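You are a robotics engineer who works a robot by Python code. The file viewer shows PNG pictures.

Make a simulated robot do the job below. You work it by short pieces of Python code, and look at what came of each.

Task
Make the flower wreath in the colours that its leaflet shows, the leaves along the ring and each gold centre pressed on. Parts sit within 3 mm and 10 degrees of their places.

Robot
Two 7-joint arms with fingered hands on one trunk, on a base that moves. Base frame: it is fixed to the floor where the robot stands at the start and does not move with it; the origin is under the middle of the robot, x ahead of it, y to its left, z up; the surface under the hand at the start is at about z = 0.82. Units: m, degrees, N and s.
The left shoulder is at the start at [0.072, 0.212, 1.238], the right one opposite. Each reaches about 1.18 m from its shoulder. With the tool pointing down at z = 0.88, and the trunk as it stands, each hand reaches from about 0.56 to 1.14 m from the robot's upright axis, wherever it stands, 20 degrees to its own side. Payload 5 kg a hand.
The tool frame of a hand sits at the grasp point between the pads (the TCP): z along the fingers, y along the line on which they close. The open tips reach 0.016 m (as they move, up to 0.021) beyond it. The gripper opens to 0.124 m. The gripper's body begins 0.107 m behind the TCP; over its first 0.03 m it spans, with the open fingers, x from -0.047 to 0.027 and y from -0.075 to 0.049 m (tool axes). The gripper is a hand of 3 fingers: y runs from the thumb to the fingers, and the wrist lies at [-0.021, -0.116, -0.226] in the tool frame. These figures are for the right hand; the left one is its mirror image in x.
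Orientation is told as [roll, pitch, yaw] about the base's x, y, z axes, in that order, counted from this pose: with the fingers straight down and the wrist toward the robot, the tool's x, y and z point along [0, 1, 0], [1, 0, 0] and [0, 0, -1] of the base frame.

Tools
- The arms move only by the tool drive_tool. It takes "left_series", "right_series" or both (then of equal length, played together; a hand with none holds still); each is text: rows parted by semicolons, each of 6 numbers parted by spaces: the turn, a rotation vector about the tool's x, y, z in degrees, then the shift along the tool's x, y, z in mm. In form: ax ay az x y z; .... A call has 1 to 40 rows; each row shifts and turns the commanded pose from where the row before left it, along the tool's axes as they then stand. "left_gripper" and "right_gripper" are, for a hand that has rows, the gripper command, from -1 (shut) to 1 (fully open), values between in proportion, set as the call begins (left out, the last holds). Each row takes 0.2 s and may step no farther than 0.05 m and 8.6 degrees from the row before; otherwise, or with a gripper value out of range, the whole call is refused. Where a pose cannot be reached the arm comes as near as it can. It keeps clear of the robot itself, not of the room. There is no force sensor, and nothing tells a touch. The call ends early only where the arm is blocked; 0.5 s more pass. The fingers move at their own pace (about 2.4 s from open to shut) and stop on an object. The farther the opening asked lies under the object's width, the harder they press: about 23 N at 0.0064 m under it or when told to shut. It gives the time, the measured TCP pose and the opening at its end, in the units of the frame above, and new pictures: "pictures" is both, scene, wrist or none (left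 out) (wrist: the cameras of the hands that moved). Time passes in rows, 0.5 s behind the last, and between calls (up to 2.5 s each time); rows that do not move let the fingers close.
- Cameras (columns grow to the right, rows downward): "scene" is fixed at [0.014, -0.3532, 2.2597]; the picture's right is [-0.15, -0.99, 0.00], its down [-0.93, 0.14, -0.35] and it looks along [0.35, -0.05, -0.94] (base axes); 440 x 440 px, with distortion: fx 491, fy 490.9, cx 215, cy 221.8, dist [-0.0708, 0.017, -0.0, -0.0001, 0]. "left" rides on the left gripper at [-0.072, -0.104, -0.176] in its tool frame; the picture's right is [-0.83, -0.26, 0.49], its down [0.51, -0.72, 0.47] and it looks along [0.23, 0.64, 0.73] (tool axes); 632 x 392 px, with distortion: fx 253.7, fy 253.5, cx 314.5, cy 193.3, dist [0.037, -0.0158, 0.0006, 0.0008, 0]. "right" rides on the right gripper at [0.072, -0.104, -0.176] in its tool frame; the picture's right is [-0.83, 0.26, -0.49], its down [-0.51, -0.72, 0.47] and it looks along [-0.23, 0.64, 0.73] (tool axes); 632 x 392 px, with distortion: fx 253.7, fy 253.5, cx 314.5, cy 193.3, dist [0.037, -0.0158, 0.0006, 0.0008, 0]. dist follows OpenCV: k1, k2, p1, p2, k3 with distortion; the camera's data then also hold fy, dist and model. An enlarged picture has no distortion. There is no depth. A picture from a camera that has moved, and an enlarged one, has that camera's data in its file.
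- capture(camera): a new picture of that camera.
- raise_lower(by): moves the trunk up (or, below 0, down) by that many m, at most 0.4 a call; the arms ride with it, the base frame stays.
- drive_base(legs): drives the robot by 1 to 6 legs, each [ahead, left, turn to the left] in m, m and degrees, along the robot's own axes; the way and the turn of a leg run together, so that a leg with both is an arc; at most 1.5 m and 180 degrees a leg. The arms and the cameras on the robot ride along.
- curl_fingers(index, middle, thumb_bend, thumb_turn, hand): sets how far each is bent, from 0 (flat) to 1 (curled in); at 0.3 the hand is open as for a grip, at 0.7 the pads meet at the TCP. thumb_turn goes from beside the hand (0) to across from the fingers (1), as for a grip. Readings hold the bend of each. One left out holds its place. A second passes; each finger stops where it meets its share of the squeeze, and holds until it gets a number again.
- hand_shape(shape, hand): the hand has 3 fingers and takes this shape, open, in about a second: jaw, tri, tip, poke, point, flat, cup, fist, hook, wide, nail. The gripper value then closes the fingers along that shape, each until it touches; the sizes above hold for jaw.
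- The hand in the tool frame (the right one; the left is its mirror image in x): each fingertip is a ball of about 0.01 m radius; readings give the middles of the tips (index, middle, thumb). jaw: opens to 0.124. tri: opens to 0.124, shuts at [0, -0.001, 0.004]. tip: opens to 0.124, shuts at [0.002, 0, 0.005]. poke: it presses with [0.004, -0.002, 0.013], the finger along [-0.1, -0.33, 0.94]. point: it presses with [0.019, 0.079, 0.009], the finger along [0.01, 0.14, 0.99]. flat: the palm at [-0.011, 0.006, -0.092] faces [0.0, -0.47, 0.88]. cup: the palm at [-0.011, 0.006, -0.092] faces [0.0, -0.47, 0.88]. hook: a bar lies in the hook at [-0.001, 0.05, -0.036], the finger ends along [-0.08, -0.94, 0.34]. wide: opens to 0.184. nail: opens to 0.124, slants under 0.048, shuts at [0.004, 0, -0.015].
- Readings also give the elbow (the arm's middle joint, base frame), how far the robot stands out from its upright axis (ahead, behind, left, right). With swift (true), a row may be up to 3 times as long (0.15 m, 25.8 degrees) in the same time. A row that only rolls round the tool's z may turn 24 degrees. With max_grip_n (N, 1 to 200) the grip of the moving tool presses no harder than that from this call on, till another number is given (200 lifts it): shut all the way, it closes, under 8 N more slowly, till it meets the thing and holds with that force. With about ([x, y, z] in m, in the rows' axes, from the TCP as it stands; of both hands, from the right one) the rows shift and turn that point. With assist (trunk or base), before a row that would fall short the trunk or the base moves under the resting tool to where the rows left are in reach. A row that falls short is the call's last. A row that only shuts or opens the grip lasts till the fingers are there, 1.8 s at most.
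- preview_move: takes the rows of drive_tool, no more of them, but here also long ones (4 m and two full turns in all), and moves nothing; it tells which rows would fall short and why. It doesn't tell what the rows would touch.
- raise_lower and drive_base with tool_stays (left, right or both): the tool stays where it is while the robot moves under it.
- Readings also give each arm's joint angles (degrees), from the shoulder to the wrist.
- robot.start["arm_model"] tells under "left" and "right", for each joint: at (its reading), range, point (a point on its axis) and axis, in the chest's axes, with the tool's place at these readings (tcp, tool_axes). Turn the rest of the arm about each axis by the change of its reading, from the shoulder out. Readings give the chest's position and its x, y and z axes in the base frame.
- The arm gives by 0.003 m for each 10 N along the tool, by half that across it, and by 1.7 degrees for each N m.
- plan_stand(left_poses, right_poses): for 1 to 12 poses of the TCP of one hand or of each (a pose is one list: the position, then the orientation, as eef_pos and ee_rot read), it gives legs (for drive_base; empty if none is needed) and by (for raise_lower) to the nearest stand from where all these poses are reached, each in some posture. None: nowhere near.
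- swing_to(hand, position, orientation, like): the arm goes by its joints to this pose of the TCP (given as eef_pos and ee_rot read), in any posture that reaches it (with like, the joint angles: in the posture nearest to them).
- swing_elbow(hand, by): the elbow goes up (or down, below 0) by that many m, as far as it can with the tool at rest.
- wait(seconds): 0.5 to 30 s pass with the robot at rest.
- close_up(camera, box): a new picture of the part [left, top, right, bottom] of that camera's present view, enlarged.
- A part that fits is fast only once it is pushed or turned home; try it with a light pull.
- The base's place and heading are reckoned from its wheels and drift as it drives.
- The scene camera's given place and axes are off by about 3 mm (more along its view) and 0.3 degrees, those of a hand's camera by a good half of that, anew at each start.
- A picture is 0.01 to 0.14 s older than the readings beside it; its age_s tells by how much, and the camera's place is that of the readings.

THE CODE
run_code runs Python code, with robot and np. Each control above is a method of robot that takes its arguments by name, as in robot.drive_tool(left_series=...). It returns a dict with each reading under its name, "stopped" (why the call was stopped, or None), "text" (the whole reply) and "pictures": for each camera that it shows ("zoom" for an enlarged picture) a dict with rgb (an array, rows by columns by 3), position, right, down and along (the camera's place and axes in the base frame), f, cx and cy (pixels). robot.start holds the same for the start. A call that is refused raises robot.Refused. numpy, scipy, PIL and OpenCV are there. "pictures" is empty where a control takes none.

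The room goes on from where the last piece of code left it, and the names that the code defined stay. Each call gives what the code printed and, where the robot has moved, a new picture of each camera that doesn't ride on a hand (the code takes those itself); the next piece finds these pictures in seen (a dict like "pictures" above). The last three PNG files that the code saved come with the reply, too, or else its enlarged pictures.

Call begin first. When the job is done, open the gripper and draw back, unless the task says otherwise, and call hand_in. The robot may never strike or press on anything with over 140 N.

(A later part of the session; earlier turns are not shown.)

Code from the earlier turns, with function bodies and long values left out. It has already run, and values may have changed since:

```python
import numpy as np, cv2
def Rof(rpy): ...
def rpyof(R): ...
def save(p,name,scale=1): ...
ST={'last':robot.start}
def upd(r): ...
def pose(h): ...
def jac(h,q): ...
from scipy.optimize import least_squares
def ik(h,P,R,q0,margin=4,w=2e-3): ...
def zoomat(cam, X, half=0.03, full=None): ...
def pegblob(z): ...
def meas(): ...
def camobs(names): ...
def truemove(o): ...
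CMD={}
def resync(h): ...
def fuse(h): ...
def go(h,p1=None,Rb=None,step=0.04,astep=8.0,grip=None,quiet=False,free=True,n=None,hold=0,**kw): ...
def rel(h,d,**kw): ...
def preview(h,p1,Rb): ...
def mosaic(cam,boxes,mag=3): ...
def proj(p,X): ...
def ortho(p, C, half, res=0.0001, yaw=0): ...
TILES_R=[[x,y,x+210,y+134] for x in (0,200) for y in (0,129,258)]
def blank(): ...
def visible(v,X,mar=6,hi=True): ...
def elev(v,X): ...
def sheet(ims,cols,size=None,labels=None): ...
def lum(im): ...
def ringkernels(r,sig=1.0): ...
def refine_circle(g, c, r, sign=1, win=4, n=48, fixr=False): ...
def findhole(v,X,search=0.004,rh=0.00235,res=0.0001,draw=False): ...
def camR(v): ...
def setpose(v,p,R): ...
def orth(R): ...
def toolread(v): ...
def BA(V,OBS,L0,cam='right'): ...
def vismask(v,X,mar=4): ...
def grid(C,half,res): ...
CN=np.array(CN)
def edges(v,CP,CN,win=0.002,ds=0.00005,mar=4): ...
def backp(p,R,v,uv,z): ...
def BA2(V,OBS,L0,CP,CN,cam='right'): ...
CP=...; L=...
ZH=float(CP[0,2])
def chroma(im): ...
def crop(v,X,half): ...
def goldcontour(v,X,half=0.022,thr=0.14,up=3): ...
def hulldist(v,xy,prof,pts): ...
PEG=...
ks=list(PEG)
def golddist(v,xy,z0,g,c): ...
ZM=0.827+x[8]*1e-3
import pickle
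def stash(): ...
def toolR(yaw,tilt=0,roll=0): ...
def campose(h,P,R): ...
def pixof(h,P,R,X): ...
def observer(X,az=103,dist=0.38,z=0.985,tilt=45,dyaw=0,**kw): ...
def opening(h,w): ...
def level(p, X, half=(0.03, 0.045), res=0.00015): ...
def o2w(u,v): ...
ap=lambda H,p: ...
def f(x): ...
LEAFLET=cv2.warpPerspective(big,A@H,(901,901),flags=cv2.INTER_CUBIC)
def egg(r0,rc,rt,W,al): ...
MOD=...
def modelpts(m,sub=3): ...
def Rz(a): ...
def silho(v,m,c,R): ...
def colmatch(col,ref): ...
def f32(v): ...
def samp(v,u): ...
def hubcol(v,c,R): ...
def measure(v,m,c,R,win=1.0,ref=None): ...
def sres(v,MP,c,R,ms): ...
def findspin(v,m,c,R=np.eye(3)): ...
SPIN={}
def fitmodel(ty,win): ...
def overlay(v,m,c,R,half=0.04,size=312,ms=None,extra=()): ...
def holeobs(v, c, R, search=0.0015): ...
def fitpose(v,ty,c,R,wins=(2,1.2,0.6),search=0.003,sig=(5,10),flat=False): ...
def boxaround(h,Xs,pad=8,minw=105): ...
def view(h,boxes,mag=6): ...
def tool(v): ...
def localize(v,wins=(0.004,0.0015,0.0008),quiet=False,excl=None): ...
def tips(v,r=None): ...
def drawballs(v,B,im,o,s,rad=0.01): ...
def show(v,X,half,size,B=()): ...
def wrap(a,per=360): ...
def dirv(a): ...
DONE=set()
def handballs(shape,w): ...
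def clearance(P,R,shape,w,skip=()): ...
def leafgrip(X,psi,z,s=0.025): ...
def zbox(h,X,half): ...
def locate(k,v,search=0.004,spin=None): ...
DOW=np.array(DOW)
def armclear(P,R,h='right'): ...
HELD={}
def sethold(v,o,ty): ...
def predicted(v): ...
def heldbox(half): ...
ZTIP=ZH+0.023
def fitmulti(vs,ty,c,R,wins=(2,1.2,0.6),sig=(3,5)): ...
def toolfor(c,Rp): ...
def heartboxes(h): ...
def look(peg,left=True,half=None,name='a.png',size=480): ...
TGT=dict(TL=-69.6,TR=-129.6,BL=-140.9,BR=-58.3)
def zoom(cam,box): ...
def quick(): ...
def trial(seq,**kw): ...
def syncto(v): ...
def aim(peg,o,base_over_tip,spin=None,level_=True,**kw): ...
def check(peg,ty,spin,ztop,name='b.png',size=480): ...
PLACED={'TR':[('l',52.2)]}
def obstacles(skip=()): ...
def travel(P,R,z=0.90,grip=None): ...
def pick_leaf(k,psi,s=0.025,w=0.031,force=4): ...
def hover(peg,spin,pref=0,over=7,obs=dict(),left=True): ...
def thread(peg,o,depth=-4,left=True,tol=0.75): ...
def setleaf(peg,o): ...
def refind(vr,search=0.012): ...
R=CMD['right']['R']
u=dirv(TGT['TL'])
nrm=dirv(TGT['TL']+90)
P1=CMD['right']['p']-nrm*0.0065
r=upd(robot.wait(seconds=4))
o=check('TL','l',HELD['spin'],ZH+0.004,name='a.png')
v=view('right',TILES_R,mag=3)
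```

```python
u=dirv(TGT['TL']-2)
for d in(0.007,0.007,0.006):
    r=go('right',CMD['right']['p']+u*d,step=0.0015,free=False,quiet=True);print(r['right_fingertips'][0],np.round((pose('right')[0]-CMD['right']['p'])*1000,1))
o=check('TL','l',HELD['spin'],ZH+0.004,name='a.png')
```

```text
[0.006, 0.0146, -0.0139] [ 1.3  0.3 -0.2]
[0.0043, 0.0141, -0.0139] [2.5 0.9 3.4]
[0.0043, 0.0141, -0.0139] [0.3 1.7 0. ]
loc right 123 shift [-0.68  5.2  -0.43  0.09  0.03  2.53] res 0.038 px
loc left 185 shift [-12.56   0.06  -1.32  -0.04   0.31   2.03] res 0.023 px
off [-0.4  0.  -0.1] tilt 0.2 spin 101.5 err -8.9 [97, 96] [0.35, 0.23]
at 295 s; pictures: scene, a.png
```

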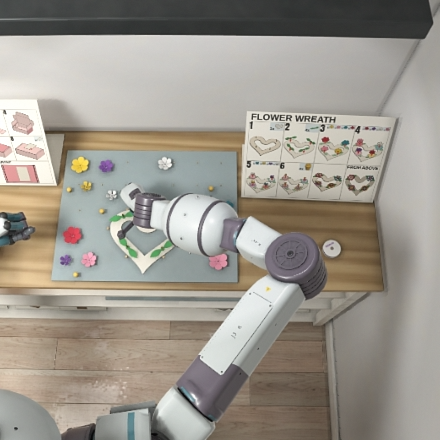

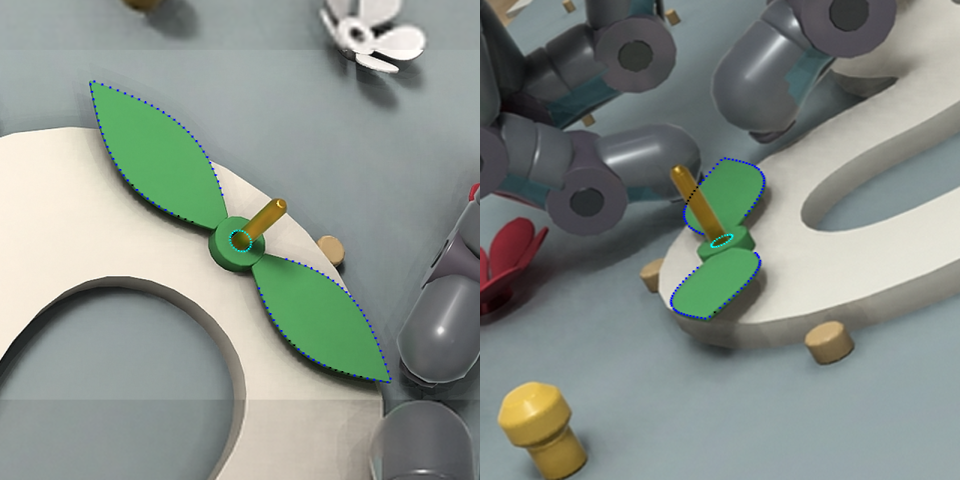

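```python
PLACED['TL']=[('l',o['spin'])]
rel('right',[0,0,60],step=0.01,quiet=True,free=False)
resync('right')
upd(robot.hand_shape(shape='tip',hand='right'))
go('right',[0.54,-0.30,0.92],Rof([0,0,15]),grip=0.6)
FSPIN=dict(L=-99.6,M=-9.6,S=170.4)
def finddowel(v,X):
    res=0.0001;im=ortho(v,X,0.012,res);ch=chroma(im);g=cv2.GaussianBlur(im[...,0].astype(np.float32)*((ch>0.07)*1.0),(0,0),1.5)
    sc=cv2.filter2D(g,-1,cv2.circle(np.zeros((75,75),np.float32),(37,37),36,1,-1)/4070);j,i=np.unravel_index(sc.argmax(),sc.shape)
    return X+[-(j-120)*res,-(i-120)*res,0],sc.max(),(ch[j-25:j+25,i-25:i+25]>0.07).mean() if min(i,j)>25 else 0
def reheart(v,apply=True):
    global CP,CN
    A=[];B=[]
    for X in DOW:
        X=np.r_[X[:2],0.8319]
        if visible(v,X,4):
            Y,s,fr=finddowel(v,X)
            if fr>0.95: A.append(Y[:2]);B.append(X[:2])
    for k,X in L.items():
        if k not in DONE and visible(v,X,4) and elev(v,X)>35:
            o=findhole(v,X,0.012,rh=0.0025)
            if o['sc']>0.6: A.append(o['X'][:2]);B.append(X[:2])
    A=np.array(A);B=np.array(B);c=np.array([0.53,-0.225])
    so=least_squares(lambda x:(((A-c)@Rz(x[2])[:2,:2].T+c+x[:2]*1e-3-B)*1e3).ravel(),np.zeros(3),loss='cauchy',f_scale=0.3);x=so.x
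    print('ring moved',x.round(2),'res',so.fun.round(1))
    if apply and len(A)>=3:
        T=lambda P:(P-np.r_[c,0])@Rz(x[2]).T+np.r_[c+x[:2]*1e-3,0]
        CP=T(CP);CN=CN@Rz(x[2]).T
        for k in PEG: PEG[k]=T(PEG[k]);TGT[k]+=x[2];PLACED[k]=[(t,s+x[2]) for t,s in PLACED.get(k,[])]
        for k in FSPIN: FSPIN[k]+=x[2]
        setpose(v,T(v['position']),Rz(x[2])@camR(v))
v=view('right',TILES_R,mag=3);localize(v,wins=(0.008,0.004,0.0015,0.0008));reheart(v);print(PEG,TGT)
def leafangles(v):
    for k in PEG:
        X=PEG[k]+[0,0,0.004]
        if visible(v,X,2):
            o=fitpose(v,'l',X,Rz(PLACED[k][0][1]),flat=True,search=0.001);PLACED[k][0]=('l',o['spin']);print(k,'leaf err %.1f'%wrap(o['spin']-TGT[k],180),o['n'],np.round((o['c']-X)*1000,1))
leafangles(v)
save(ortho(v,[0.53,-0.225,ZH+0.004],(0.13,0.135),0.0003),'a.png')
```

```text
right at [ 0.5392 -0.3008  0.9229] [ 0.3 -0.2 15.3] err [-0.8 -0.8  2.9] open 0.1069 q [ 130   70 -118  119   58  -46   48]
loc right 262 shift [ 2.87  1.5  -0.29 -0.02 -0.08  2.39] res 0.030 px
ring moved [-0.21 -1.12 -2.34] res [ 0.4 -0.1 -0.1 -0.2 -0.  -0.2 -0.1 -0.1  0.1  0.3 -0.2 -0.1 -0.2  0.   0.3  0.  -0.3  0.2  0.5  0.1  0.8  0.4]
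{'TL': array([ 0.5963, -0.1612,  0.8332]), 'TR': array([ 0.5646, -0.3118,  0.8332]), 'BL': array([ 0.4946, -0.1646,  0.8332]), 'BR': array([ 0.4727, -0.2677,  0.8332])} {'TL': np.float64(-71.93823500085848), 'TR': np.float64(-131.93823500085847), 'BL': np.float64(-143.23823500085848), 'BR': np.float64(-60.63823500085849)}
TL leaf err -8.8 103 [-0.4 -0.1  0. ]
TR leaf err 1.6 87 [0.2 0.7 0. ]
BL leaf err -5.2 108 [-0.9  0.1 -0. ]
BR leaf err -1.1 108 [ 0.3 -0.3  0. ]
at 300 s; pictures: scene, a.png
```

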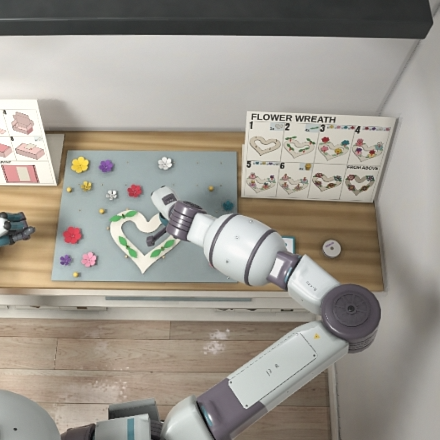

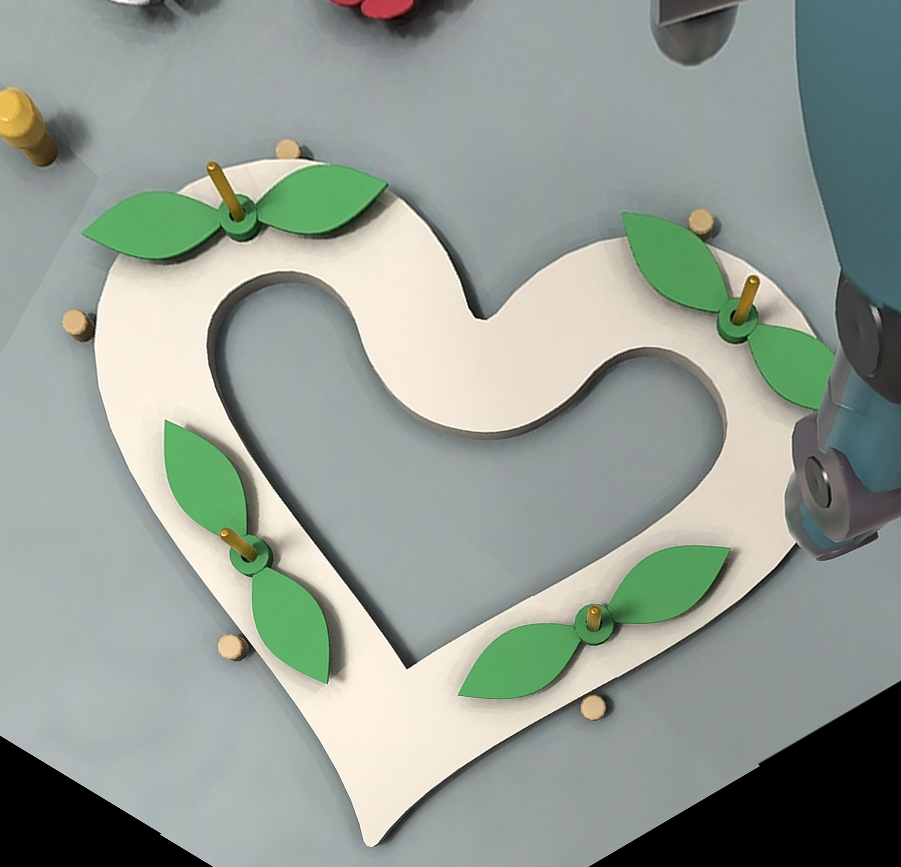

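```python
PEGHOME=pickle.load(open('map.pkl','rb'))['PEG'];print(PEGHOME)
syncto(v)
def pushpeg(k,psi_pref):
    d=PEGHOME[k]-PEG[k];n=np.linalg.norm(d);az=np.degrees(np.arctan2(d[1],d[0]));psi=psi_pref+wrap(az-psi_pref,180);R=Rof([0,0,psi])
    travel(PEG[k],R,z=0.90,grip=opening('right',0.02));go('right',[*PEG[k][:2],0.875],R,quiet=True,hold=3)
    v=view('right',heartboxes('right'),mag=3);localize(v);syncto(v)
    ft=np.array(ST['last']['right_fingertips']);j=2 if (R@[0,1,0])@d>0 else 0;b=ft[j];rb=0.0107 if j==2 else 0.0098
    P=lambda X:np.r_[(X-d/n*(rb+0.0019))[:2],ZH+0.0205]-R@b
    go('right',P(PEG[k]-d/n*0.005)+[0,0,0.015],R,quiet=True);go('right',P(PEG[k]-d/n*0.005),R,step=0.005,quiet=True,free=False)
    go('right',P(PEGHOME[k]),R,step=0.0015,quiet=True,free=False);go('right',P(PEGHOME[k]-d/n*0.005),R,step=0.003,quiet=True,free=False);rel('right',[0,0,40],step=0.01,quiet=True)
def overview():
    travel([0.54,-0.30,0.92],Rof([0,0,15]),z=0.90);v=view('right',TILES_R,mag=3);localize(v,wins=(0.008,0.004,0.0015,0.0008));reheart(v);syncto(v)
    print({k:np.round((PEG[k]-PEGHOME[k])[:2]*1000,1) for k in PEG});return v
pushpeg('TL',-30);v=overview();leafangles(v);blank()
```

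```text
{'TL': array([ 0.5938, -0.1574,  0.8332]), 'TR': array([ 0.5683, -0.3092,  0.8332]), 'BL': array([ 0.4923, -0.165 ,  0.8332]), 'BR': array([ 0.4746, -0.2688,  0.8332])}
right at [ 0.5965 -0.1607  0.8992] [  0.    0.1 -56.8] err [ 0.2  0.5 -0.8] open 0.0235 q [ 121   36 -109  106   60  -97  130]
loc right 62 shift [ 0.4  -0.38 -0.32 -0.17  0.   -0.01] res 0.018 px
right at [ 0.5396 -0.2998  0.9166] [ 0.2  0.  15.1] err [-0.4  0.2 -3.4] open 0.0217 q [ 133   69 -120  119   58  -45   49]
loc right 259 shift [-1.27 -1.27 -0.89  0.08 -0.03 -1.17] res 0.029 px
ring moved [-0.88  1.35  1.3 ] res [-0.1 -0.1 -0.1 -0.1 -0.1 -0.3 -0.  -0.1  0.  -0.1  0.1  0.1 -0.1  0.1 -0.   0.2  0.2  0.2  0.2  0.1]
{'TL': array([ 0.2, -0.9]), 'TR': array([-2.6, -0.5]), 'BL': array([0. , 0.9]), 'BR': array([-1.8,  1.2])}
TL leaf err -9.3 107 [ 0.  -0.5  0. ]
TR leaf err 1.6 0 [0. 0. 0.]
BL leaf err -5.5 108 [-0.5  0.1 -0. ]
BR leaf err -0.9 108 [ 0.3 -0.3  0. ]
at 313 s; pictures: scene, x.png
```

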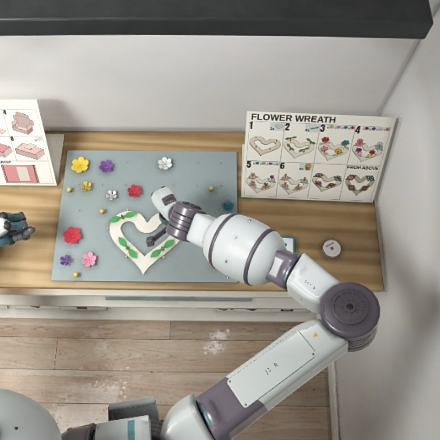

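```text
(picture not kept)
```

```python
pushpeg('TR',0);v=overview();leafangles(v)
def nudge(k,s=0.033,w=0.042,tol=1.5,pref=0,side=None):
    tg=TGT[k];psi=pref+wrap(tg-90-pref,180);R=Rof([0,0,psi]);ax=-R[:,0];nr=R[:,1]
    X=PEG[k]+[0,0,0.004];P=PEG[k]+ax*s;P[2]=ZH+0.0137+0.0045
    travel(P,R,z=0.90,grip=opening('right',w));go('right',P+[0,0,0.015],R,quiet=True,hold=3)
    def meas():
        v=view('right',heartboxes('right')+[zbox('right',X,0.046)]);localize(v,quiet=True);syncto(v)
        o=fitpose(v,'l',X,Rz(PLACED[k][0][1]),flat=True,search=0.001,wins=(4,2,1.2,0.6));PLACED[k][0]=('l',o['spin']);e=wrap(o['spin']-tg,180);print(k,'err %.1f'%e,o['n']);return e,v,o
    e,v,o=meas();ft=np.array(ST['last']['right_fingertips'])
    sg=-np.sign(e)*np.sign(np.cross(ax,nr)[2])     # way of the push along tool y
    j=2 if sg>0 else 0
    def at(err,extra=0):
        a=Rz(err)@ax;n=Rz(err)@nr;B=PEG[k]+a*s-sg*n*(0.0083+(0.0082 if j==2 else 0.0068)+extra);B[2]=ZH+0.0135;return B-R@ft[j]
    go('right',at(e,0.005)+[0,0,0.012],R,quiet=True,free=False);go('right',at(e,0.005),R,step=0.004,quiet=True,free=False)
    go('right',at(e*0.6),R,step=0.0015,quiet=True,free=False)
    for it in range(5):
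        e2,v,o=meas()
        if abs(e2)<tol or e2*e<0: break
        go('right',CMD['right']['p']+sg*nr*np.clip(abs(np.radians(e2))*s*0.8,0.001,0.003),step=0.001,quiet=True,free=False)
    go('right',CMD['right']['p']-sg*nr*0.004,step=0.002,quiet=True,free=False);rel('right',[0,0,30],step=0.008,quiet=True)
    e2,v,o=meas();return overlay(v,MOD['l'],o['c'],o['R'],0.055,420,o['ms'])
a=nudge('TL',pref=20);save(a,'a.png')
```

```text
right at [ 0.566  -0.3083  0.899 ] [0.1 0.1 9.8] err [ 0.3  1.4 -1. ] open 0.0217 q [ 130   67 -120  116   55  -46   56]
loc right 249 shift [-0.06  1.4   0.67  0.02 -0.17 -0.01] res 0.036 px
right at [ 0.5412 -0.2989  0.92  ] [-0.1  0.  14.9] err [1.2 1.1 0. ] open 0.0217 q [ 132   69 -119  119   58  -46   50]
loc right 260 shift [-2.1  -0.43  0.48  0.05 -0.15 -0.69] res 0.029 px
ring moved [ 0.94 -0.21  0.66] res [-0.  -0.1 -0.1 -0.   0.  -0.3 -0.  -0.2  0.  -0.2  0.1  0.1 -0.2  0.  -0.   0.1 -0.1  0.3  0.2  0.1  0.2  0.1]
{'TL': array([ 0.3, -0.4]), 'TR': array([-0.7, -0.2]), 'BL': array([0.3, 0.2]), 'BR': array([-0.4,  0.4])}
TL leaf err -9.3 108 [ 0.  -0.5  0. ]
TR leaf err 1.3 62 [-0.3  0.5  0. ]
BL leaf err -5.5 108 [-0.5  0.1 -0. ]
BR leaf err -1.0 108 [ 0.2 -0.2  0. ]
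right at [ 0.6056 -0.1893  0.8986] [-0.3  0.3 19.9] err [ 0.2 -0.5 -1.4] open 0.0413 q [ 128   53 -118  111   58  -44   55]
TL err -9.3 106
TL err -9.3 89
TL err 7.9 89
TL err 7.9 98
at 333 s; pictures: scene, a.png
```

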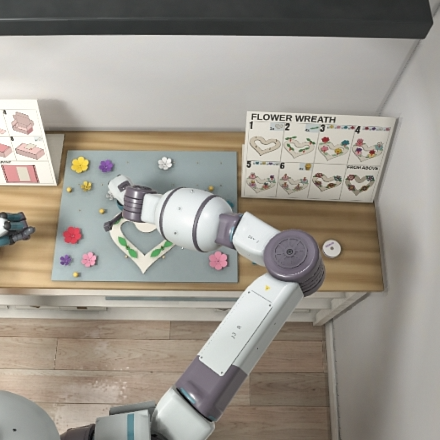

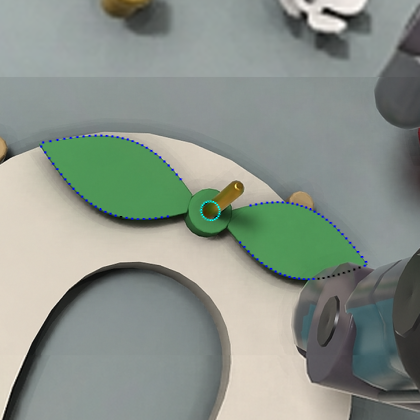

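```python
def cage(k,s=0.026,pref=0,w0=0.04,ws=(0.02,0.0165),tol=1.5,hz=0.0133):
    tg=TGT[k];psi=pref+wrap(tg-90-pref,180);R=Rof([0,0,psi]);ax=-R[:,0];nr=R[:,1]
    X=PEG[k]+[0,0,0.004];P=PEG[k]+ax*s-R@[0.0015,-0.0008,0];P[2]=ZH+hz+0.0046
    if np.linalg.norm(CMD['right']['p'][:2]-P[:2])>0.02: travel(P,R,z=0.90,grip=opening('right',w0))
    go('right',P+[0,0,0.015],R,quiet=True,hold=3,grip=opening('right',w0))
    def meas():
        v=view('right',heartboxes('right')+[zbox('right',X,0.046)]);localize(v,quiet=True);syncto(v)
        o=fitpose(v,'l',X,Rz(PLACED[k][0][1]),flat=True,search=0.001,wins=(5,3,2,1.2,0.6));PLACED[k][0]=('l',o['spin']);e=wrap(o['spin']-tg,180);print(k,'err %.1f'%e,o['n'],ST['last']['right_opening'],ST['last']['right_fingertips'][::2]);return e,v,o
    e,v,o=meas();go('right',P,R,step=0.004,quiet=True,free=False)
    for w in ws:
        go('right',grip=opening('right',w),hold=6,quiet=True,free=False,max_grip_n=2);e,v,o=meas()
        if abs(e)<tol: break
    for it in range(3):
        if abs(e)<tol: break
        sg=-np.sign(e)*np.sign(np.cross(ax,nr)[2])
        go('right',CMD['right']['p']+sg*nr*0.0011,quiet=True,free=False);e,v,o=meas()
    a=overlay(v,MOD['l'],o['c'],o['R'],0.055,420,o['ms'])
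    go('right',grip=opening('right',0.03),hold=4,quiet=True,free=False);rel('right',[0,0,30],step=0.008,quiet=True)
    e,v,o=meas();return a
a=cage('TL',pref=20);save(a,'a.png')
```

```text
TL err 8.0 103 0.0394 [[0.0019, 0.0287, 0.0048], [-0.0005, -0.0308, 0.0032]]
TL err 2.7 86 0.0205 [[0.0019, 0.0202, 0.0048], [-0.0004, -0.021, 0.0041]]
TL err 2.7 82 0.0162 [[0.0025, 0.0182, 0.0046], [-0.0002, -0.0191, 0.005]]
TL err 1.4 82 0.0163 [[0.0025, 0.0182, 0.0046], [-0.0002, -0.0191, 0.005]]
TL err 1.3 93 0.0305 [[0.001, 0.0241, 0.0053], [-0.0003, -0.0261, 0.003]]
at 343 s; pictures: scene, a.png
```

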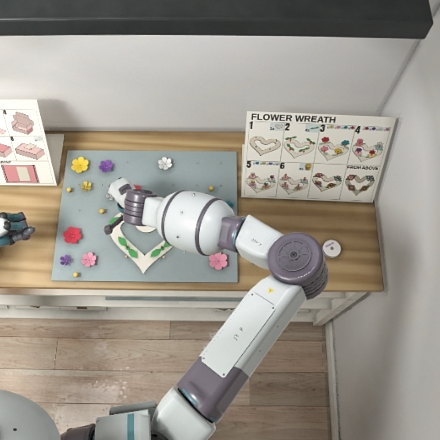

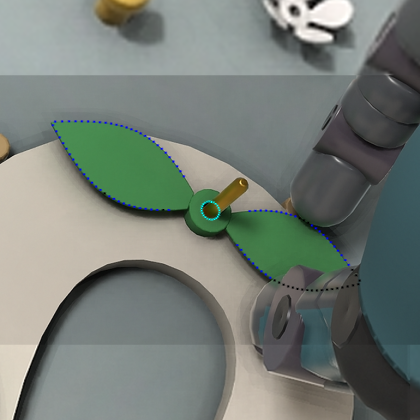

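```python
a=cage('BL',pref=-50);rel('right',[0,0,25],quiet=True)
ims=[]
for k in ks:
    c=np.array([450-(PEGHOME[k][1]+0.225)/0.0003,450-(PEGHOME[k][0]-0.52)/0.0003]);th=np.arange(360);out=[]
    for ty,rr,n in(('L',np.arange(26,30,.5),6),('M',np.arange(19,23,.5),6),('S',np.arange(9,15,.5),5)):
        u=np.stack([c[0]-rr[:,None]*np.sin(np.radians(th))/0.3,c[1]-rr[:,None]*np.cos(np.radians(th))/0.3],-1).astype(np.float32)
        col=cv2.remap(LEAFLET,u[...,0],u[...,1],cv2.INTER_LINEAR).astype(float)
        r0={'L':(25,0),'M':(19,30),'S':(11,0)}[ty];a0=np.radians({'L':-99.6,'M':-6,'S':175}[ty]);q=c+np.array([-np.sin(a0),-np.cos(a0)])*r0[0]/0.3
        ref=LEAFLET[int(q[1])-1:int(q[1])+2,int(q[0])-1:int(q[0])+2].reshape(-1,3).mean(0)
        m=np.exp(-((col-ref)**2).sum(-1)/2/22**2).mean(0);ph=np.degrees(np.angle((m*np.exp(1j*n*np.radians(th))).sum()))/n
        out.append('%s %.1f'%(ty,wrap(ph+9.6,360/n)))
    print(k,out)
    ims.append(cv2.resize(LEAFLET[int(c[1])-105:int(c[1])+105,int(c[0])-105:int(c[0])+105],(315,315),interpolation=cv2.INTER_CUBIC))
save(np.hstack(ims),'a.png');print(FSPIN)
```

```text
right at [ 0.4737 -0.1808  0.8995] [  0.1  -0.2 -51.5] err [ 2.1  1.8 -0.5] open 0.0401 q [ 118   44 -108  126   54 -102  135]
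BL err -5.3 91 0.0401 [[0.0021, 0.0293, 0.005], [0.0001, -0.0307, 0.0029]]
BL err -3.1 85 0.0208 [[0.0013, 0.02, 0.0048], [0.0003, -0.0214, 0.0038]]
BL err 0.5 85 0.0169 [[0.002, 0.0177, 0.0053], [-0.0004, -0.0187, 0.0041]]
BL err 0.6 91 0.0282 [[0.0005, 0.0239, 0.0053], [-0.0011, -0.025, 0.0032]]
TL ['L 30.0', 'M 0.1', 'S -29.8']
TR ['L -29.8', 'M 0.9', 'S -29.3']
BL ['L 29.6', 'M 0.1', 'S -30.0']
BR ['L -29.6', 'M 0.1', 'S -29.9']
{'L': np.float64(-99.97549172502576), 'M': np.float64(-9.975491725025762), 'S': np.float64(170.02450827497427)}
at 357 s; pictures: scene, a.png
```

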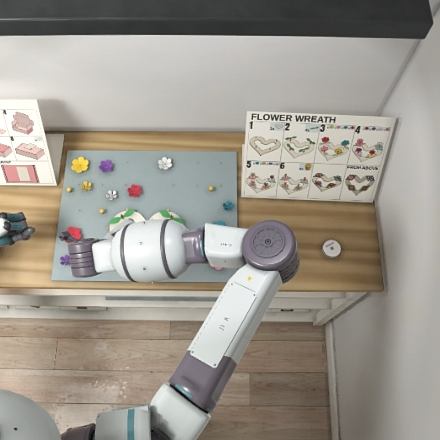

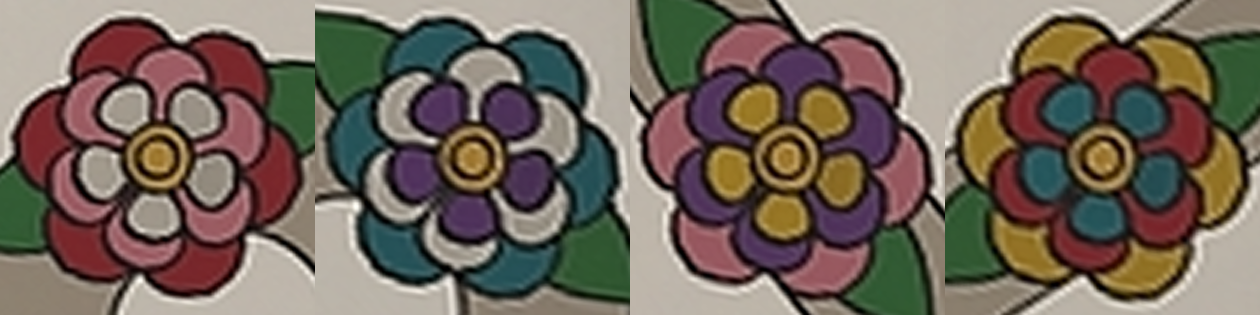

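```python
FSPIN['S']=FSPIN['M']-29.8;stash()
def ballr(ty,az,h,rb=0.0103):
    Pt=modelpts(MOD[ty],sub=6)[0].reshape(-1,3)+[0,0,0.004]
    for r in np.arange(0.045,0.01,-0.0001):
        d=np.linalg.norm(Pt-(dirv(az)*r+[0,0,h]),axis=1)
        if d.min()<rb: p=Pt[d.argmin()];return round(r*1000,1),(p*1000).round(1)
for ty,azs in(('L',(30,0)),('M',(30,0)),('S',(36,0))):
    for az in azs: print(ty,az,ballr(ty,az,0.014))
GW=dict(L=0.045,M=0.035,S=0.03)
def flowergrip(X,psi,hz=0.014,dy=0):
    R=Rof([0,0,psi]);P=np.array(X)-R@[0.0005,-0.0007+dy,0];P[2]=ZM+hz+0.0045;return P,R
for k in L:
    if k[0] in 'LMS':
        per=60 if k[0]!='S' else 36;out=[]
        for i in range(-4,5):
            psi=wrap(SPIN[k]+(30 if k[0]!='S' else 0),per)+per*i
            if abs(psi)<85: out.append((round(psi),clearance(*flowergrip(L[k],psi),'tip',GW[k[0]]+0.018,[k])[0]))
        print(k,out)
```

```text
L 30 (np.float64(33.9), array([19.9, 16.7, 10. ]))
L 0 (np.float64(38.9), array([29. , -0.2, 11.4]))
M 30 (np.float64(29.2), array([15.4, 14.2, 11.1]))
M 0 (np.float64(33.0), array([22.9, -0.1, 12.4]))
S 36 (np.float64(23.6), array([14.1,  5.5, 11. ]))
S 0 (np.float64(27.2), array([17. , -0.1, 13.2]))
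Lred [(-80, (41.6, 'Spur')), (-20, (10.3, 'Spur')), (40, (21.1, 'Mpin'))]
Ltea [(-55, (18.5, 'Stea')), (5, (10.8, 'pin')), (65, (40.7, 'leaf@TR'))]
Lyel [(-42, (25.9, 'pin')), (18, (12.0, 'Syel')), (78, (9.2, 'Mpur'))]
Mpin [(-48, (3.2, 'g3')), (12, (18.2, 'Lred')), (72, (7.3, 'Spur'))]
Mpur [(-56, (22.8, 'Syel')), (4, (9.1, 'pin')), (64, (9.9, 'Lyel'))]
Mred [(-82, (8.0, 'Swhi')), (-22, (12.7, 'leaf@TL')), (38, (-3.4, 'pin'))]
Mwhi [(-29, (21.4, 'pin')), (31, (22.8, 'pin'))]
Spur [(-55, (17.0, 'Lred')), (-19, (6.0, 'Lred')), (17, (6.5, 'g3')), (53, (10.0, 'Mpin'))]
Stea [(-83, (-2.9, 'pin')), (-47, (7.4, 'pin')), (-11, (12.2, 'Ltea')), (25, (16.0, 'g4')), (61, (16.0, 'pin'))]
Swhi [(-85, (4.2, 'Mred')), (-49, (8.7, 'g2')), (-13, (12.1, 'g2')), (23, (8.1, 'pin')), (59, (12.7, 'Mred'))]
Syel [(-61, (9.6, 'g1')), (-25, (17.2, 'Lyel')), (11, (7.1, 'Lyel')), (47, (-0.7, 'pin')), (83, (1.4, 'g1'))]
Lpin [(-37, (21.3, 'Ltea')), (23, (23.8, 'Ltea')), (83, (63.0, 'Ltea'))]
at 357 s; pictures: none, as the robot has not moved
```

```python
HALF=dict(l=0.046,L=0.032,M=0.027,S=0.022)
def pick_flower(k,psi0,force=3,hz=0.014,extra=0.015,size=420):
    ty=k[0];per=60 if ty!='S' else 36;w=GW[ty]+extra
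    getpsi=lambda:psi0+wrap(SPIN[k]+(30 if ty!='S' else 0)-psi0,per)
    def getdy(psi):
        if ty!='S': return 0
        return -0.0018 if abs(wrap(psi-SPIN[k],72))<18 else 0.0018   # petal tip toward the index, or toward the thumb
    psi=getpsi();P,R=flowergrip(L[k],psi,hz,getdy(psi));travel(P,R,grip=opening('right',w))
    go('right',P+[0,0,0.028],R,step=0.015,quiet=True)
    vr=view('right',[zbox('right',L[k],0.05)]);old=L[k].copy();o=locate(k,vr,spin=SPIN[k])
    if o is None or o['n']<80 or np.linalg.norm(L[k]-old)>0.004: save(show(vr,old,0.09,700),'a.png');print('CHECK');return None
    a=overlay(vr,MOD[ty],o['c'],o['R'],0.05,size,o['ms'])
    syncto(vr);psi=getpsi();P,R=flowergrip(L[k],psi,hz,getdy(psi));print('psi %.1f'%psi,clearance(P,R,'tip',w,[k])[:2])
    go('right',P,R,step=0.006,free=False,quiet=True)
    r=go('right',grip=-1,hold=8,max_grip_n=force,free=False,quiet=True);print(r['right_opening'],r['right_fingertips'][::2])
    HELD.update(ty=ty,c=R.T@(L[k]-P),R=R.T@Rz(SPIN[k]),k=k);c0=HELD['c'].copy()
    r=rel('right',[0,0,45],step=0.008,quiet=True);print(r['right_opening'],r['right_fingertips'][::2])
    vr=view('right',[heldbox(HALF[ty])]);c,Rp=predicted(vr);o=fitpose(vr,ty,c,Rp,wins=(3,2,1.2,0.6),search=0.006,sig=(1,8));sethold(vr,o,ty)
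    print('held',HELD['c']*1000,'shift',(HELD['c']-c0)*1000,'tilt %.1f spin %.1f'%(o['tilt'],o['spin']),o['n'],'%.2f'%o['err'],o['hole'])
    save(np.hstack([a,overlay(vr,MOD[ty],o['c'],o['R'],HALF[ty]*1.3,size,o['ms'])]),'a.png');DONE.add(k);return o
o=pick_flower('Ltea',5)
```

```text
right at [ 0.5069 -0.445   0.8999] [0.1 0.  5. ] err [-0.3  0.4 -0.1] open 0.0564 q [ 123   84 -111  117   60  -45   41]
Ltea moved [ 1.3 -0.1 -0. ] spin 34.9 n 173 err 0.70
psi 4.9 [(10.8, 'pin'), (20.7, 'Lpin')]
0.0442 [[0.0009, 0.0318, 0.0056], [-0.0007, -0.0342, 0.004]]
0.0186 [[0.0037, 0.0152, 0.0046], [-0.0004, -0.0203, 0.0028]]
held [-0.0522 -0.9435 14.3966] shift [-0.5522 -0.2435 -0.1411] tilt 6.3 spin 37.1 15 1.72 False
at 366 s; pictures: scene, a.png
```

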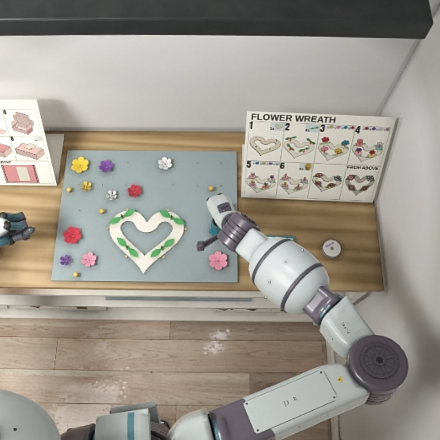

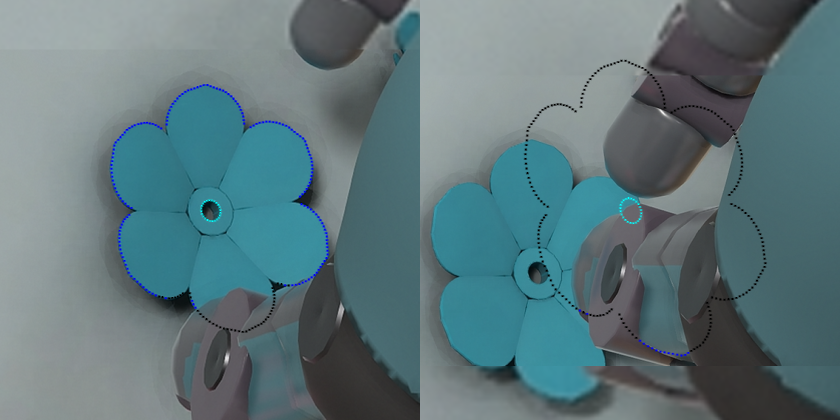

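```python
DONE.discard('Ltea');k='Ltea';w=0.062
P,R=flowergrip(L[k],5,0.0128);go('right',P+[0,0,0.035],R,grip=opening('right',w),hold=5,quiet=True)
observer(P,az=108,dist=0.46,z=0.965,quiet=True)
vr=view('right',heartboxes('right')+[zbox('right',L[k],0.05)]);localize(vr);o=locate(k,vr,search=0.008);syncto(vr)
psi=5+wrap(SPIN[k]+30-5,60);P,R=flowergrip(L[k],psi,0.0128)
go('right',P,R,step=0.006,free=False)
def side(X,half=(0.02,0.055),res=0.00018):
    vl=view('left',[boxaround('left',X)]);return level(vl,X,half,res)
Xs=L[k]+[0,0,0.01];ims=[side(Xs)]
r=go('right',grip=opening('right',0.040),hold=6,max_grip_n=1.5,free=False,quiet=True);print(r['right_opening'],r['right_fingertips'][::2]);ims.append(side(Xs))
r=rel('right',[0,0,4],step=0.002,free=False,quiet=True);print(r['right_opening'],r['right_fingertips'][::2]);ims.append(side(Xs))
r=upd(robot.wait(seconds=3));print(r['right_opening'],r['right_fingertips'][::2]);ims.append(side(Xs))
save(sheet(ims,2),'a.png')
```

```text
elbow [0.1428, 0.3393, 0.8283]
loc right 199 shift [-0.45 -0.15 -0.77 -0.   -0.19  0.18] res 0.030 px
Ltea moved [-1.2 -0.3 -0. ] spin 36.2 n 165 err 0.38
right at [ 0.508  -0.4452  0.8457] [-0.1 -0.2  5.9] err [0.7 0.5 1.3] open 0.0606 q [ 118   82 -114  114   54  -39   45]
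0.0478 [[0.0001, 0.0315, 0.0048], [0.0001, -0.0341, 0.0033]]
0.0474 [[0.0001, 0.0315, 0.0048], [0.0001, -0.0341, 0.0033]]
0.0474 [[0.0001, 0.0315, 0.0048], [0.0001, -0.0341, 0.0033]]
at 376 s; pictures: scene, a.png
```

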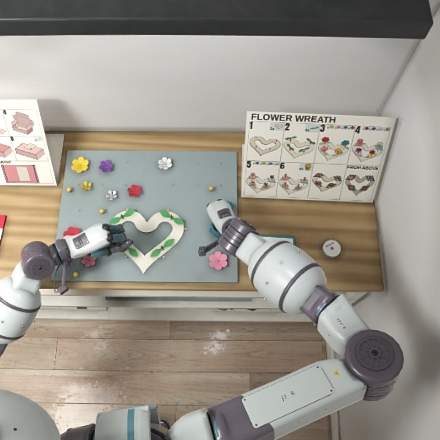

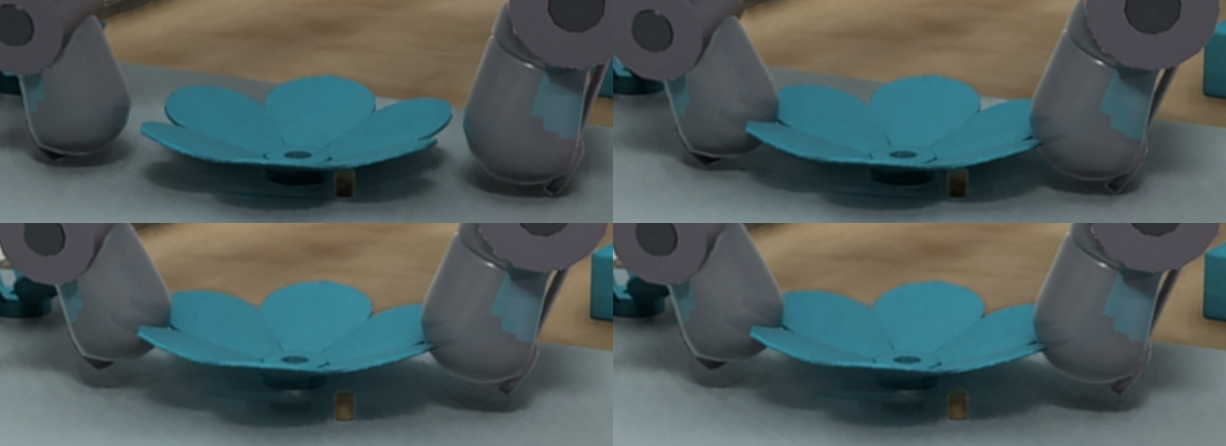

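```python
HELD.update(ty='L',c=R.T@(L[k]-P),R=R.T@Rz(SPIN[k]),k=k);c0=HELD['c'].copy();DONE.add(k)
r=rel('right',[0,0,45],step=0.006,quiet=True);print(r['right_opening'],r['right_fingertips'][::2])
vr=view('right',[heldbox(HALF['L'])]);c,Rp=predicted(vr);o=fitpose(vr,'L',c,Rp,wins=(3,2,1.2,0.6),search=0.006,sig=(1,8));sethold(vr,o,'L')
print('held',HELD['c']*1000,'shift',(HELD['c']-c0)*1000,'tilt %.1f spin %.1f'%(o['tilt'],o['spin']),o['n'],'%.2f'%o['err'],o['hole'])
if o['hole'] and o['n']>80: o=hover('TR',FSPIN['L'],-10,obs=dict(dist=0.44,az=103))
else: save(overlay(vr,MOD['L'],o['c'],o['R'],0.05,480,o['ms']),'a.png')
```

```text
0.0474 [[0.0001, 0.0315, 0.0048], [0.0001, -0.0341, 0.0033]]
held [-0.219  -0.7958 13.2308] shift [-0.719  -0.0958 -0.1069] tilt 0.5 spin 36.7 107 0.36 True
elbow [0.1823, 0.3856, 0.868]
right at [ 0.57   -0.3092  0.9001] [  0.1   0.1 -11. ] err [ 1.5  0.2 -0.3] open 0.0474 q [ 121   65 -108  118   47  -63   78]
loc right 201 shift [-0.18 -1.06 -0.07 -0.03 -0.22  0.13] res 0.042 px
loc left 196 shift [-2.62 -3.13 -2.26 -0.01  0.22  0.03] res 0.019 px
hub-peg xy 1.00 -1.52 | base over tip 5.4 over ring 28.4 | tilt 0.6 spin 19.8 n [116, 127] [0.59, 0.27] True slip [-0.6  0.7  1.3]
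at 383 s; pictures: scene, a.png
```

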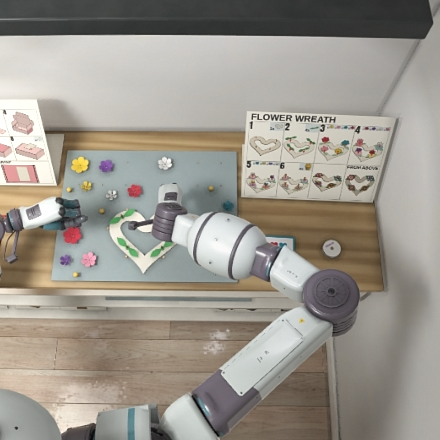

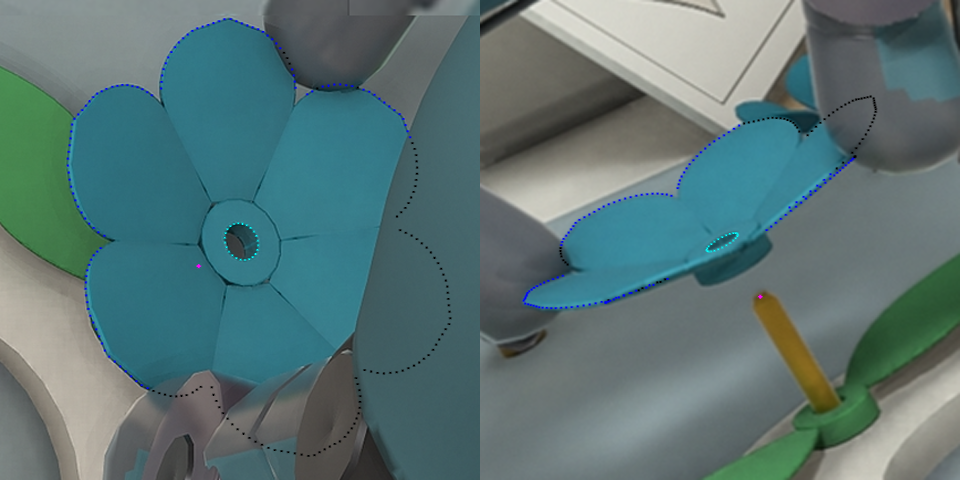

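```python
SEAT=dict(L=4,M=8,S=12)
def setflower(peg,o,above=0.8,extra=0.012):
    ty=HELD['ty'];aim(peg,o,SEAT[ty]+above-23,spin=HELD['spin'],step=0.003)
    r=go('right',grip=opening('right',ST['last']['right_opening']+extra),hold=5,free=False,quiet=True)
    rel('right',[0,0,32],step=0.008,quiet=True)
    o=check(peg,ty,HELD['spin'],ZH+SEAT[ty]*1e-3+0.004,size=420);PLACED[peg].append((ty,o['spin']));return o
o=thread('TR',o)
if o['on']: o=setflower('TR',o)
```

```text
pre [-0.57 -0.1   2.05]
loc right 196 shift [-0.48  0.23  0.12  0.05 -0.06  0.26] res 0.040 px
loc left 209 shift [-2.92 -3.04 -2.13  0.02  0.2   0.1 ] res 0.017 px
hub-peg xy -0.14 0.12 | base over tip -3.8 over ring 19.2 | tilt 0.3 spin 20.3 n [115, 145] [0.67, 0.28] True slip [ 0. -0.  0.]
slip 0.0 turn 0.2 on True
loc right 194 shift [ 0.21 -0.41  0.67 -0.01 -0.17  0.47] res 0.041 px
loc left 210 shift [-3.19 -3.3  -2.24 -0.01  0.19  0.27] res 0.019 px
off [-0.1  0.2 -0.2] tilt 0.5 spin 20.4 err 0.4 [170, 180] [0.5, 0.26]
at 390 s; pictures: scene, a.png, b.png
```

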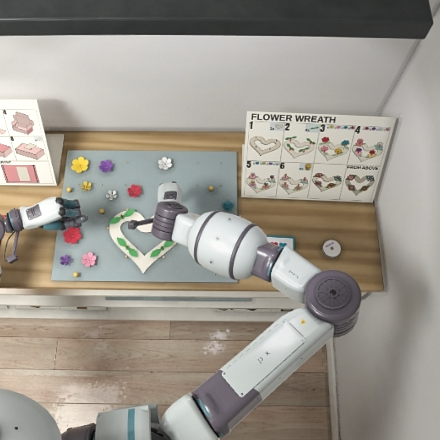

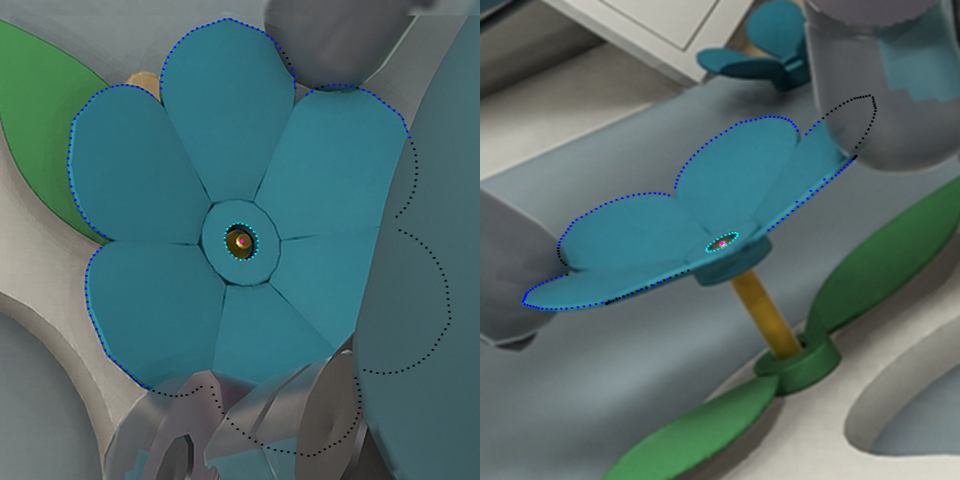

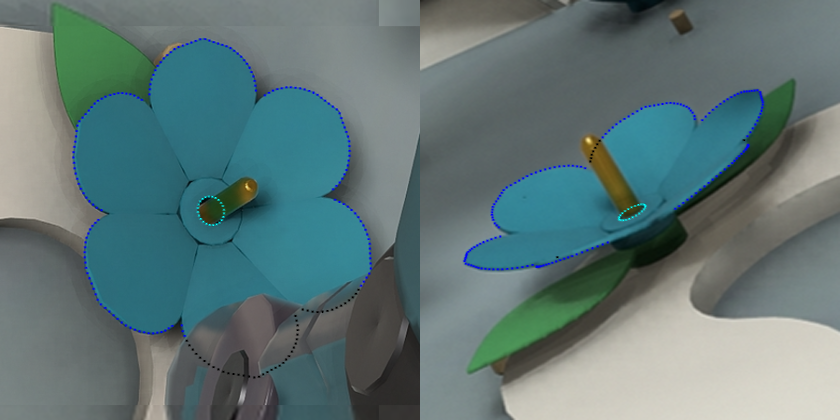

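```python
def park(): go('left',[0.47,0.24,0.975],toolR(-77,45),quiet=True)
def pick_flower(k,psi0,force=1.5,hz=None,extra=0.015,size=400):
    ty=k[0];per=60 if ty!='S' else 36;w=GW[ty]+extra;hz=hz or 0.0128
    getpsi=lambda:psi0+wrap(SPIN[k]+(30 if ty!='S' else 0)-psi0,per)
    def getdy(psi):
        if ty!='S': return 0
        return -0.0018 if abs(wrap(psi-SPIN[k],72))<18 else 0.0018
    p=CMD['right']['p'];go('right',[p[0],p[1],max(p[2],0.915)],quiet=True,step=0.02);park()
    psi=getpsi();P,R=flowergrip(L[k],psi,hz,getdy(psi));travel(P,R,z=0.915,grip=opening('right',w))
    go('right',P+[0,0,0.028],R,step=0.015,quiet=True,hold=2)
    vr=view('right',[zbox('right',L[k],0.05)]);old=L[k].copy();o=locate(k,vr,spin=SPIN[k])
    if o is None or o['n']<80 or np.linalg.norm(L[k]-old)>0.004: save(show(vr,old,0.09,700),'a.png');print('CHECK');return None
    a=overlay(vr,MOD[ty],o['c'],o['R'],0.05,size,o['ms'])
    syncto(vr);psi=getpsi();P,R=flowergrip(L[k],psi,hz,getdy(psi));print('psi %.1f'%psi,clearance(P,R,'tip',w,[k])[:2])
    go('right',P,R,step=0.006,free=False,quiet=True)
    r=go('right',grip=opening('right',GW[ty]-0.005),hold=7,max_grip_n=force,free=False,quiet=True);print(r['right_opening'],r['right_fingertips'][::2])
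    HELD.update(ty=ty,c=R.T@(L[k]-P),R=R.T@Rz(SPIN[k]),k=k);c0=HELD['c'].copy()
    rel('right',[0,0,6],step=0.002,quiet=True,free=False);r=rel('right',[0,0,42],step=0.007,quiet=True);print(r['right_opening'],r['right_fingertips'][::2])
    vr=view('right',[heldbox(HALF[ty])]);c,Rp=predicted(vr);o=fitpose(vr,ty,c,Rp,wins=(3,2,1.2,0.6),search=0.006,sig=(1,8));sethold(vr,o,ty)
    print('held',HELD['c']*1000,'shift',(HELD['c']-c0)*1000,'tilt %.1f spin %.1f'%(o['tilt'],o['spin']),o['n'],'%.2f'%o['err'],o['hole'])
    save(np.hstack([a,overlay(vr,MOD[ty],o['c'],o['R'],HALF[ty]*1.3,size,o['ms'])]),'p.png')
    if not(o['hole'] and o['n']>60 and o['tilt']<15): print('NOT HELD?');return None
    DONE.add(k);return o
OBSV=dict(TL=dict(dist=0.44,az=108),TR=dict(dist=0.46,az=100),BL=dict(dist=0.44,az=100),BR=dict(dist=0.45,az=98))
def hover(peg,spin,pref=0,over=7,obs=None,left=True):
    per=360/MOD[HELD['ty']]['n']
    sp=min([spin+per*i for i in range(-6,7)],key=lambda a:abs(wrap(rpyof(toolfor(PEG[peg],Rz(a))[1])[2]-pref)))
    P,R=toolfor(np.r_[PEG[peg][:2],ZTIP+0.004+over*1e-3],Rz(sp));HELD['spin']=sp
    p=CMD['right']['p'];go('right',[p[0],p[1],max(p[2],0.92)],quiet=True,step=0.01)
    go('right',[P[0],P[1],0.92],R,step=0.025,astep=6)
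    if left: observer(PEG[peg],**{**OBSV[peg],'quiet':True,**(obs or {})})
    go('right',P,R,step=0.008,quiet=True)
    return look(peg,left=left)
def flower(k,psi0,peg,pref,above=0.8):
    o=pick_flower(k,psi0)
    if o is None: return
    o=hover(peg,FSPIN[k[0]],pref)
    if not(o['hole'] and min(o['n'])>30 and max(o['err'])<1.6): print('CHECK hover');return o
    o=thread(peg,o)
    if o['on']: o=setflower(peg,o,above)
    return o
o=flower('Lpin',23,'BL',-10)
```

```text
right at [ 0.4117 -0.4271  0.9162] [-0.1  0.1 22.6] err [0.9 1.6 1.2] open 0.0596 q [ 119   95 -105  126   73  -43   14]
Lpin moved [ 0.7 -1.1  0. ] spin 53.0 n 157 err 0.62
psi 23.0 [(79.8, 'ring'), (80.4, 'ring')]
0.0452 [[0.0, 0.0327, 0.0051], [-0.001, -0.0341, 0.0033]]
0.0435 [[0.0008, 0.0321, 0.0055], [-0.0005, -0.0346, 0.0039]]
held [ 0.3692 -0.9547 14.1704] shift [-0.1308 -0.2547  0.8327] tilt 1.4 spin 53.8 108 0.35 True
right at [ 0.4924 -0.1649  0.9185] [ -1.6   0.  -10.8] err [-1.1  0.  -1.5] open 0.0432 q [ 118   53 -106  130   43  -81   95]
elbow [0.104, 0.4731, 0.879]
loc right 98 shift [-0.97 -1.06 -0.03  0.12 -0.01  0.39] res 0.018 px
loc left 170 shift [-3.16 -3.51 -1.97  0.05  0.23  0.43] res 0.015 px
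hub-peg xy 0.39 -1.25 | base over tip 5.2 over ring 28.2 | tilt 0.8 spin 20.2 n [111, 139] [0.34, 0.29] True slip [-0.4  0.7  1.6]
pre [-0.73 -0.5   2.26]
pre [-0.16 -0.38  2.06]
loc right 93 shift [-0.61 -0.66  0.56 -0.07 -0.    0.13] res 0.018 px
loc left 152 shift [-2.84 -3.59 -2.11  0.01  0.24  0.36] res 0.014 px
hub-peg xy -0.09 -0.55 | base over tip -3.8 over ring 19.2 | tilt 0.2 spin 20.2 n [110, 145] [0.34, 0.21] True slip [-0.   0.1  0.2]
slip 0.2 turn 0.3 on True
loc right 89 shift [-0.21 -0.92 -0.08  0.1  -0.08  0.07] res 0.015 px
loc left 189 shift [-3.29 -3.38 -2.02  0.02  0.25  0.43] res 0.014 px
off [ 0.1  0.2 -0.1] tilt 0.5 spin 19.4 err -0.6 [167, 180] [0.32, 0.21]
at 417 s; pictures: scene, p.png, a.png, b.png
```

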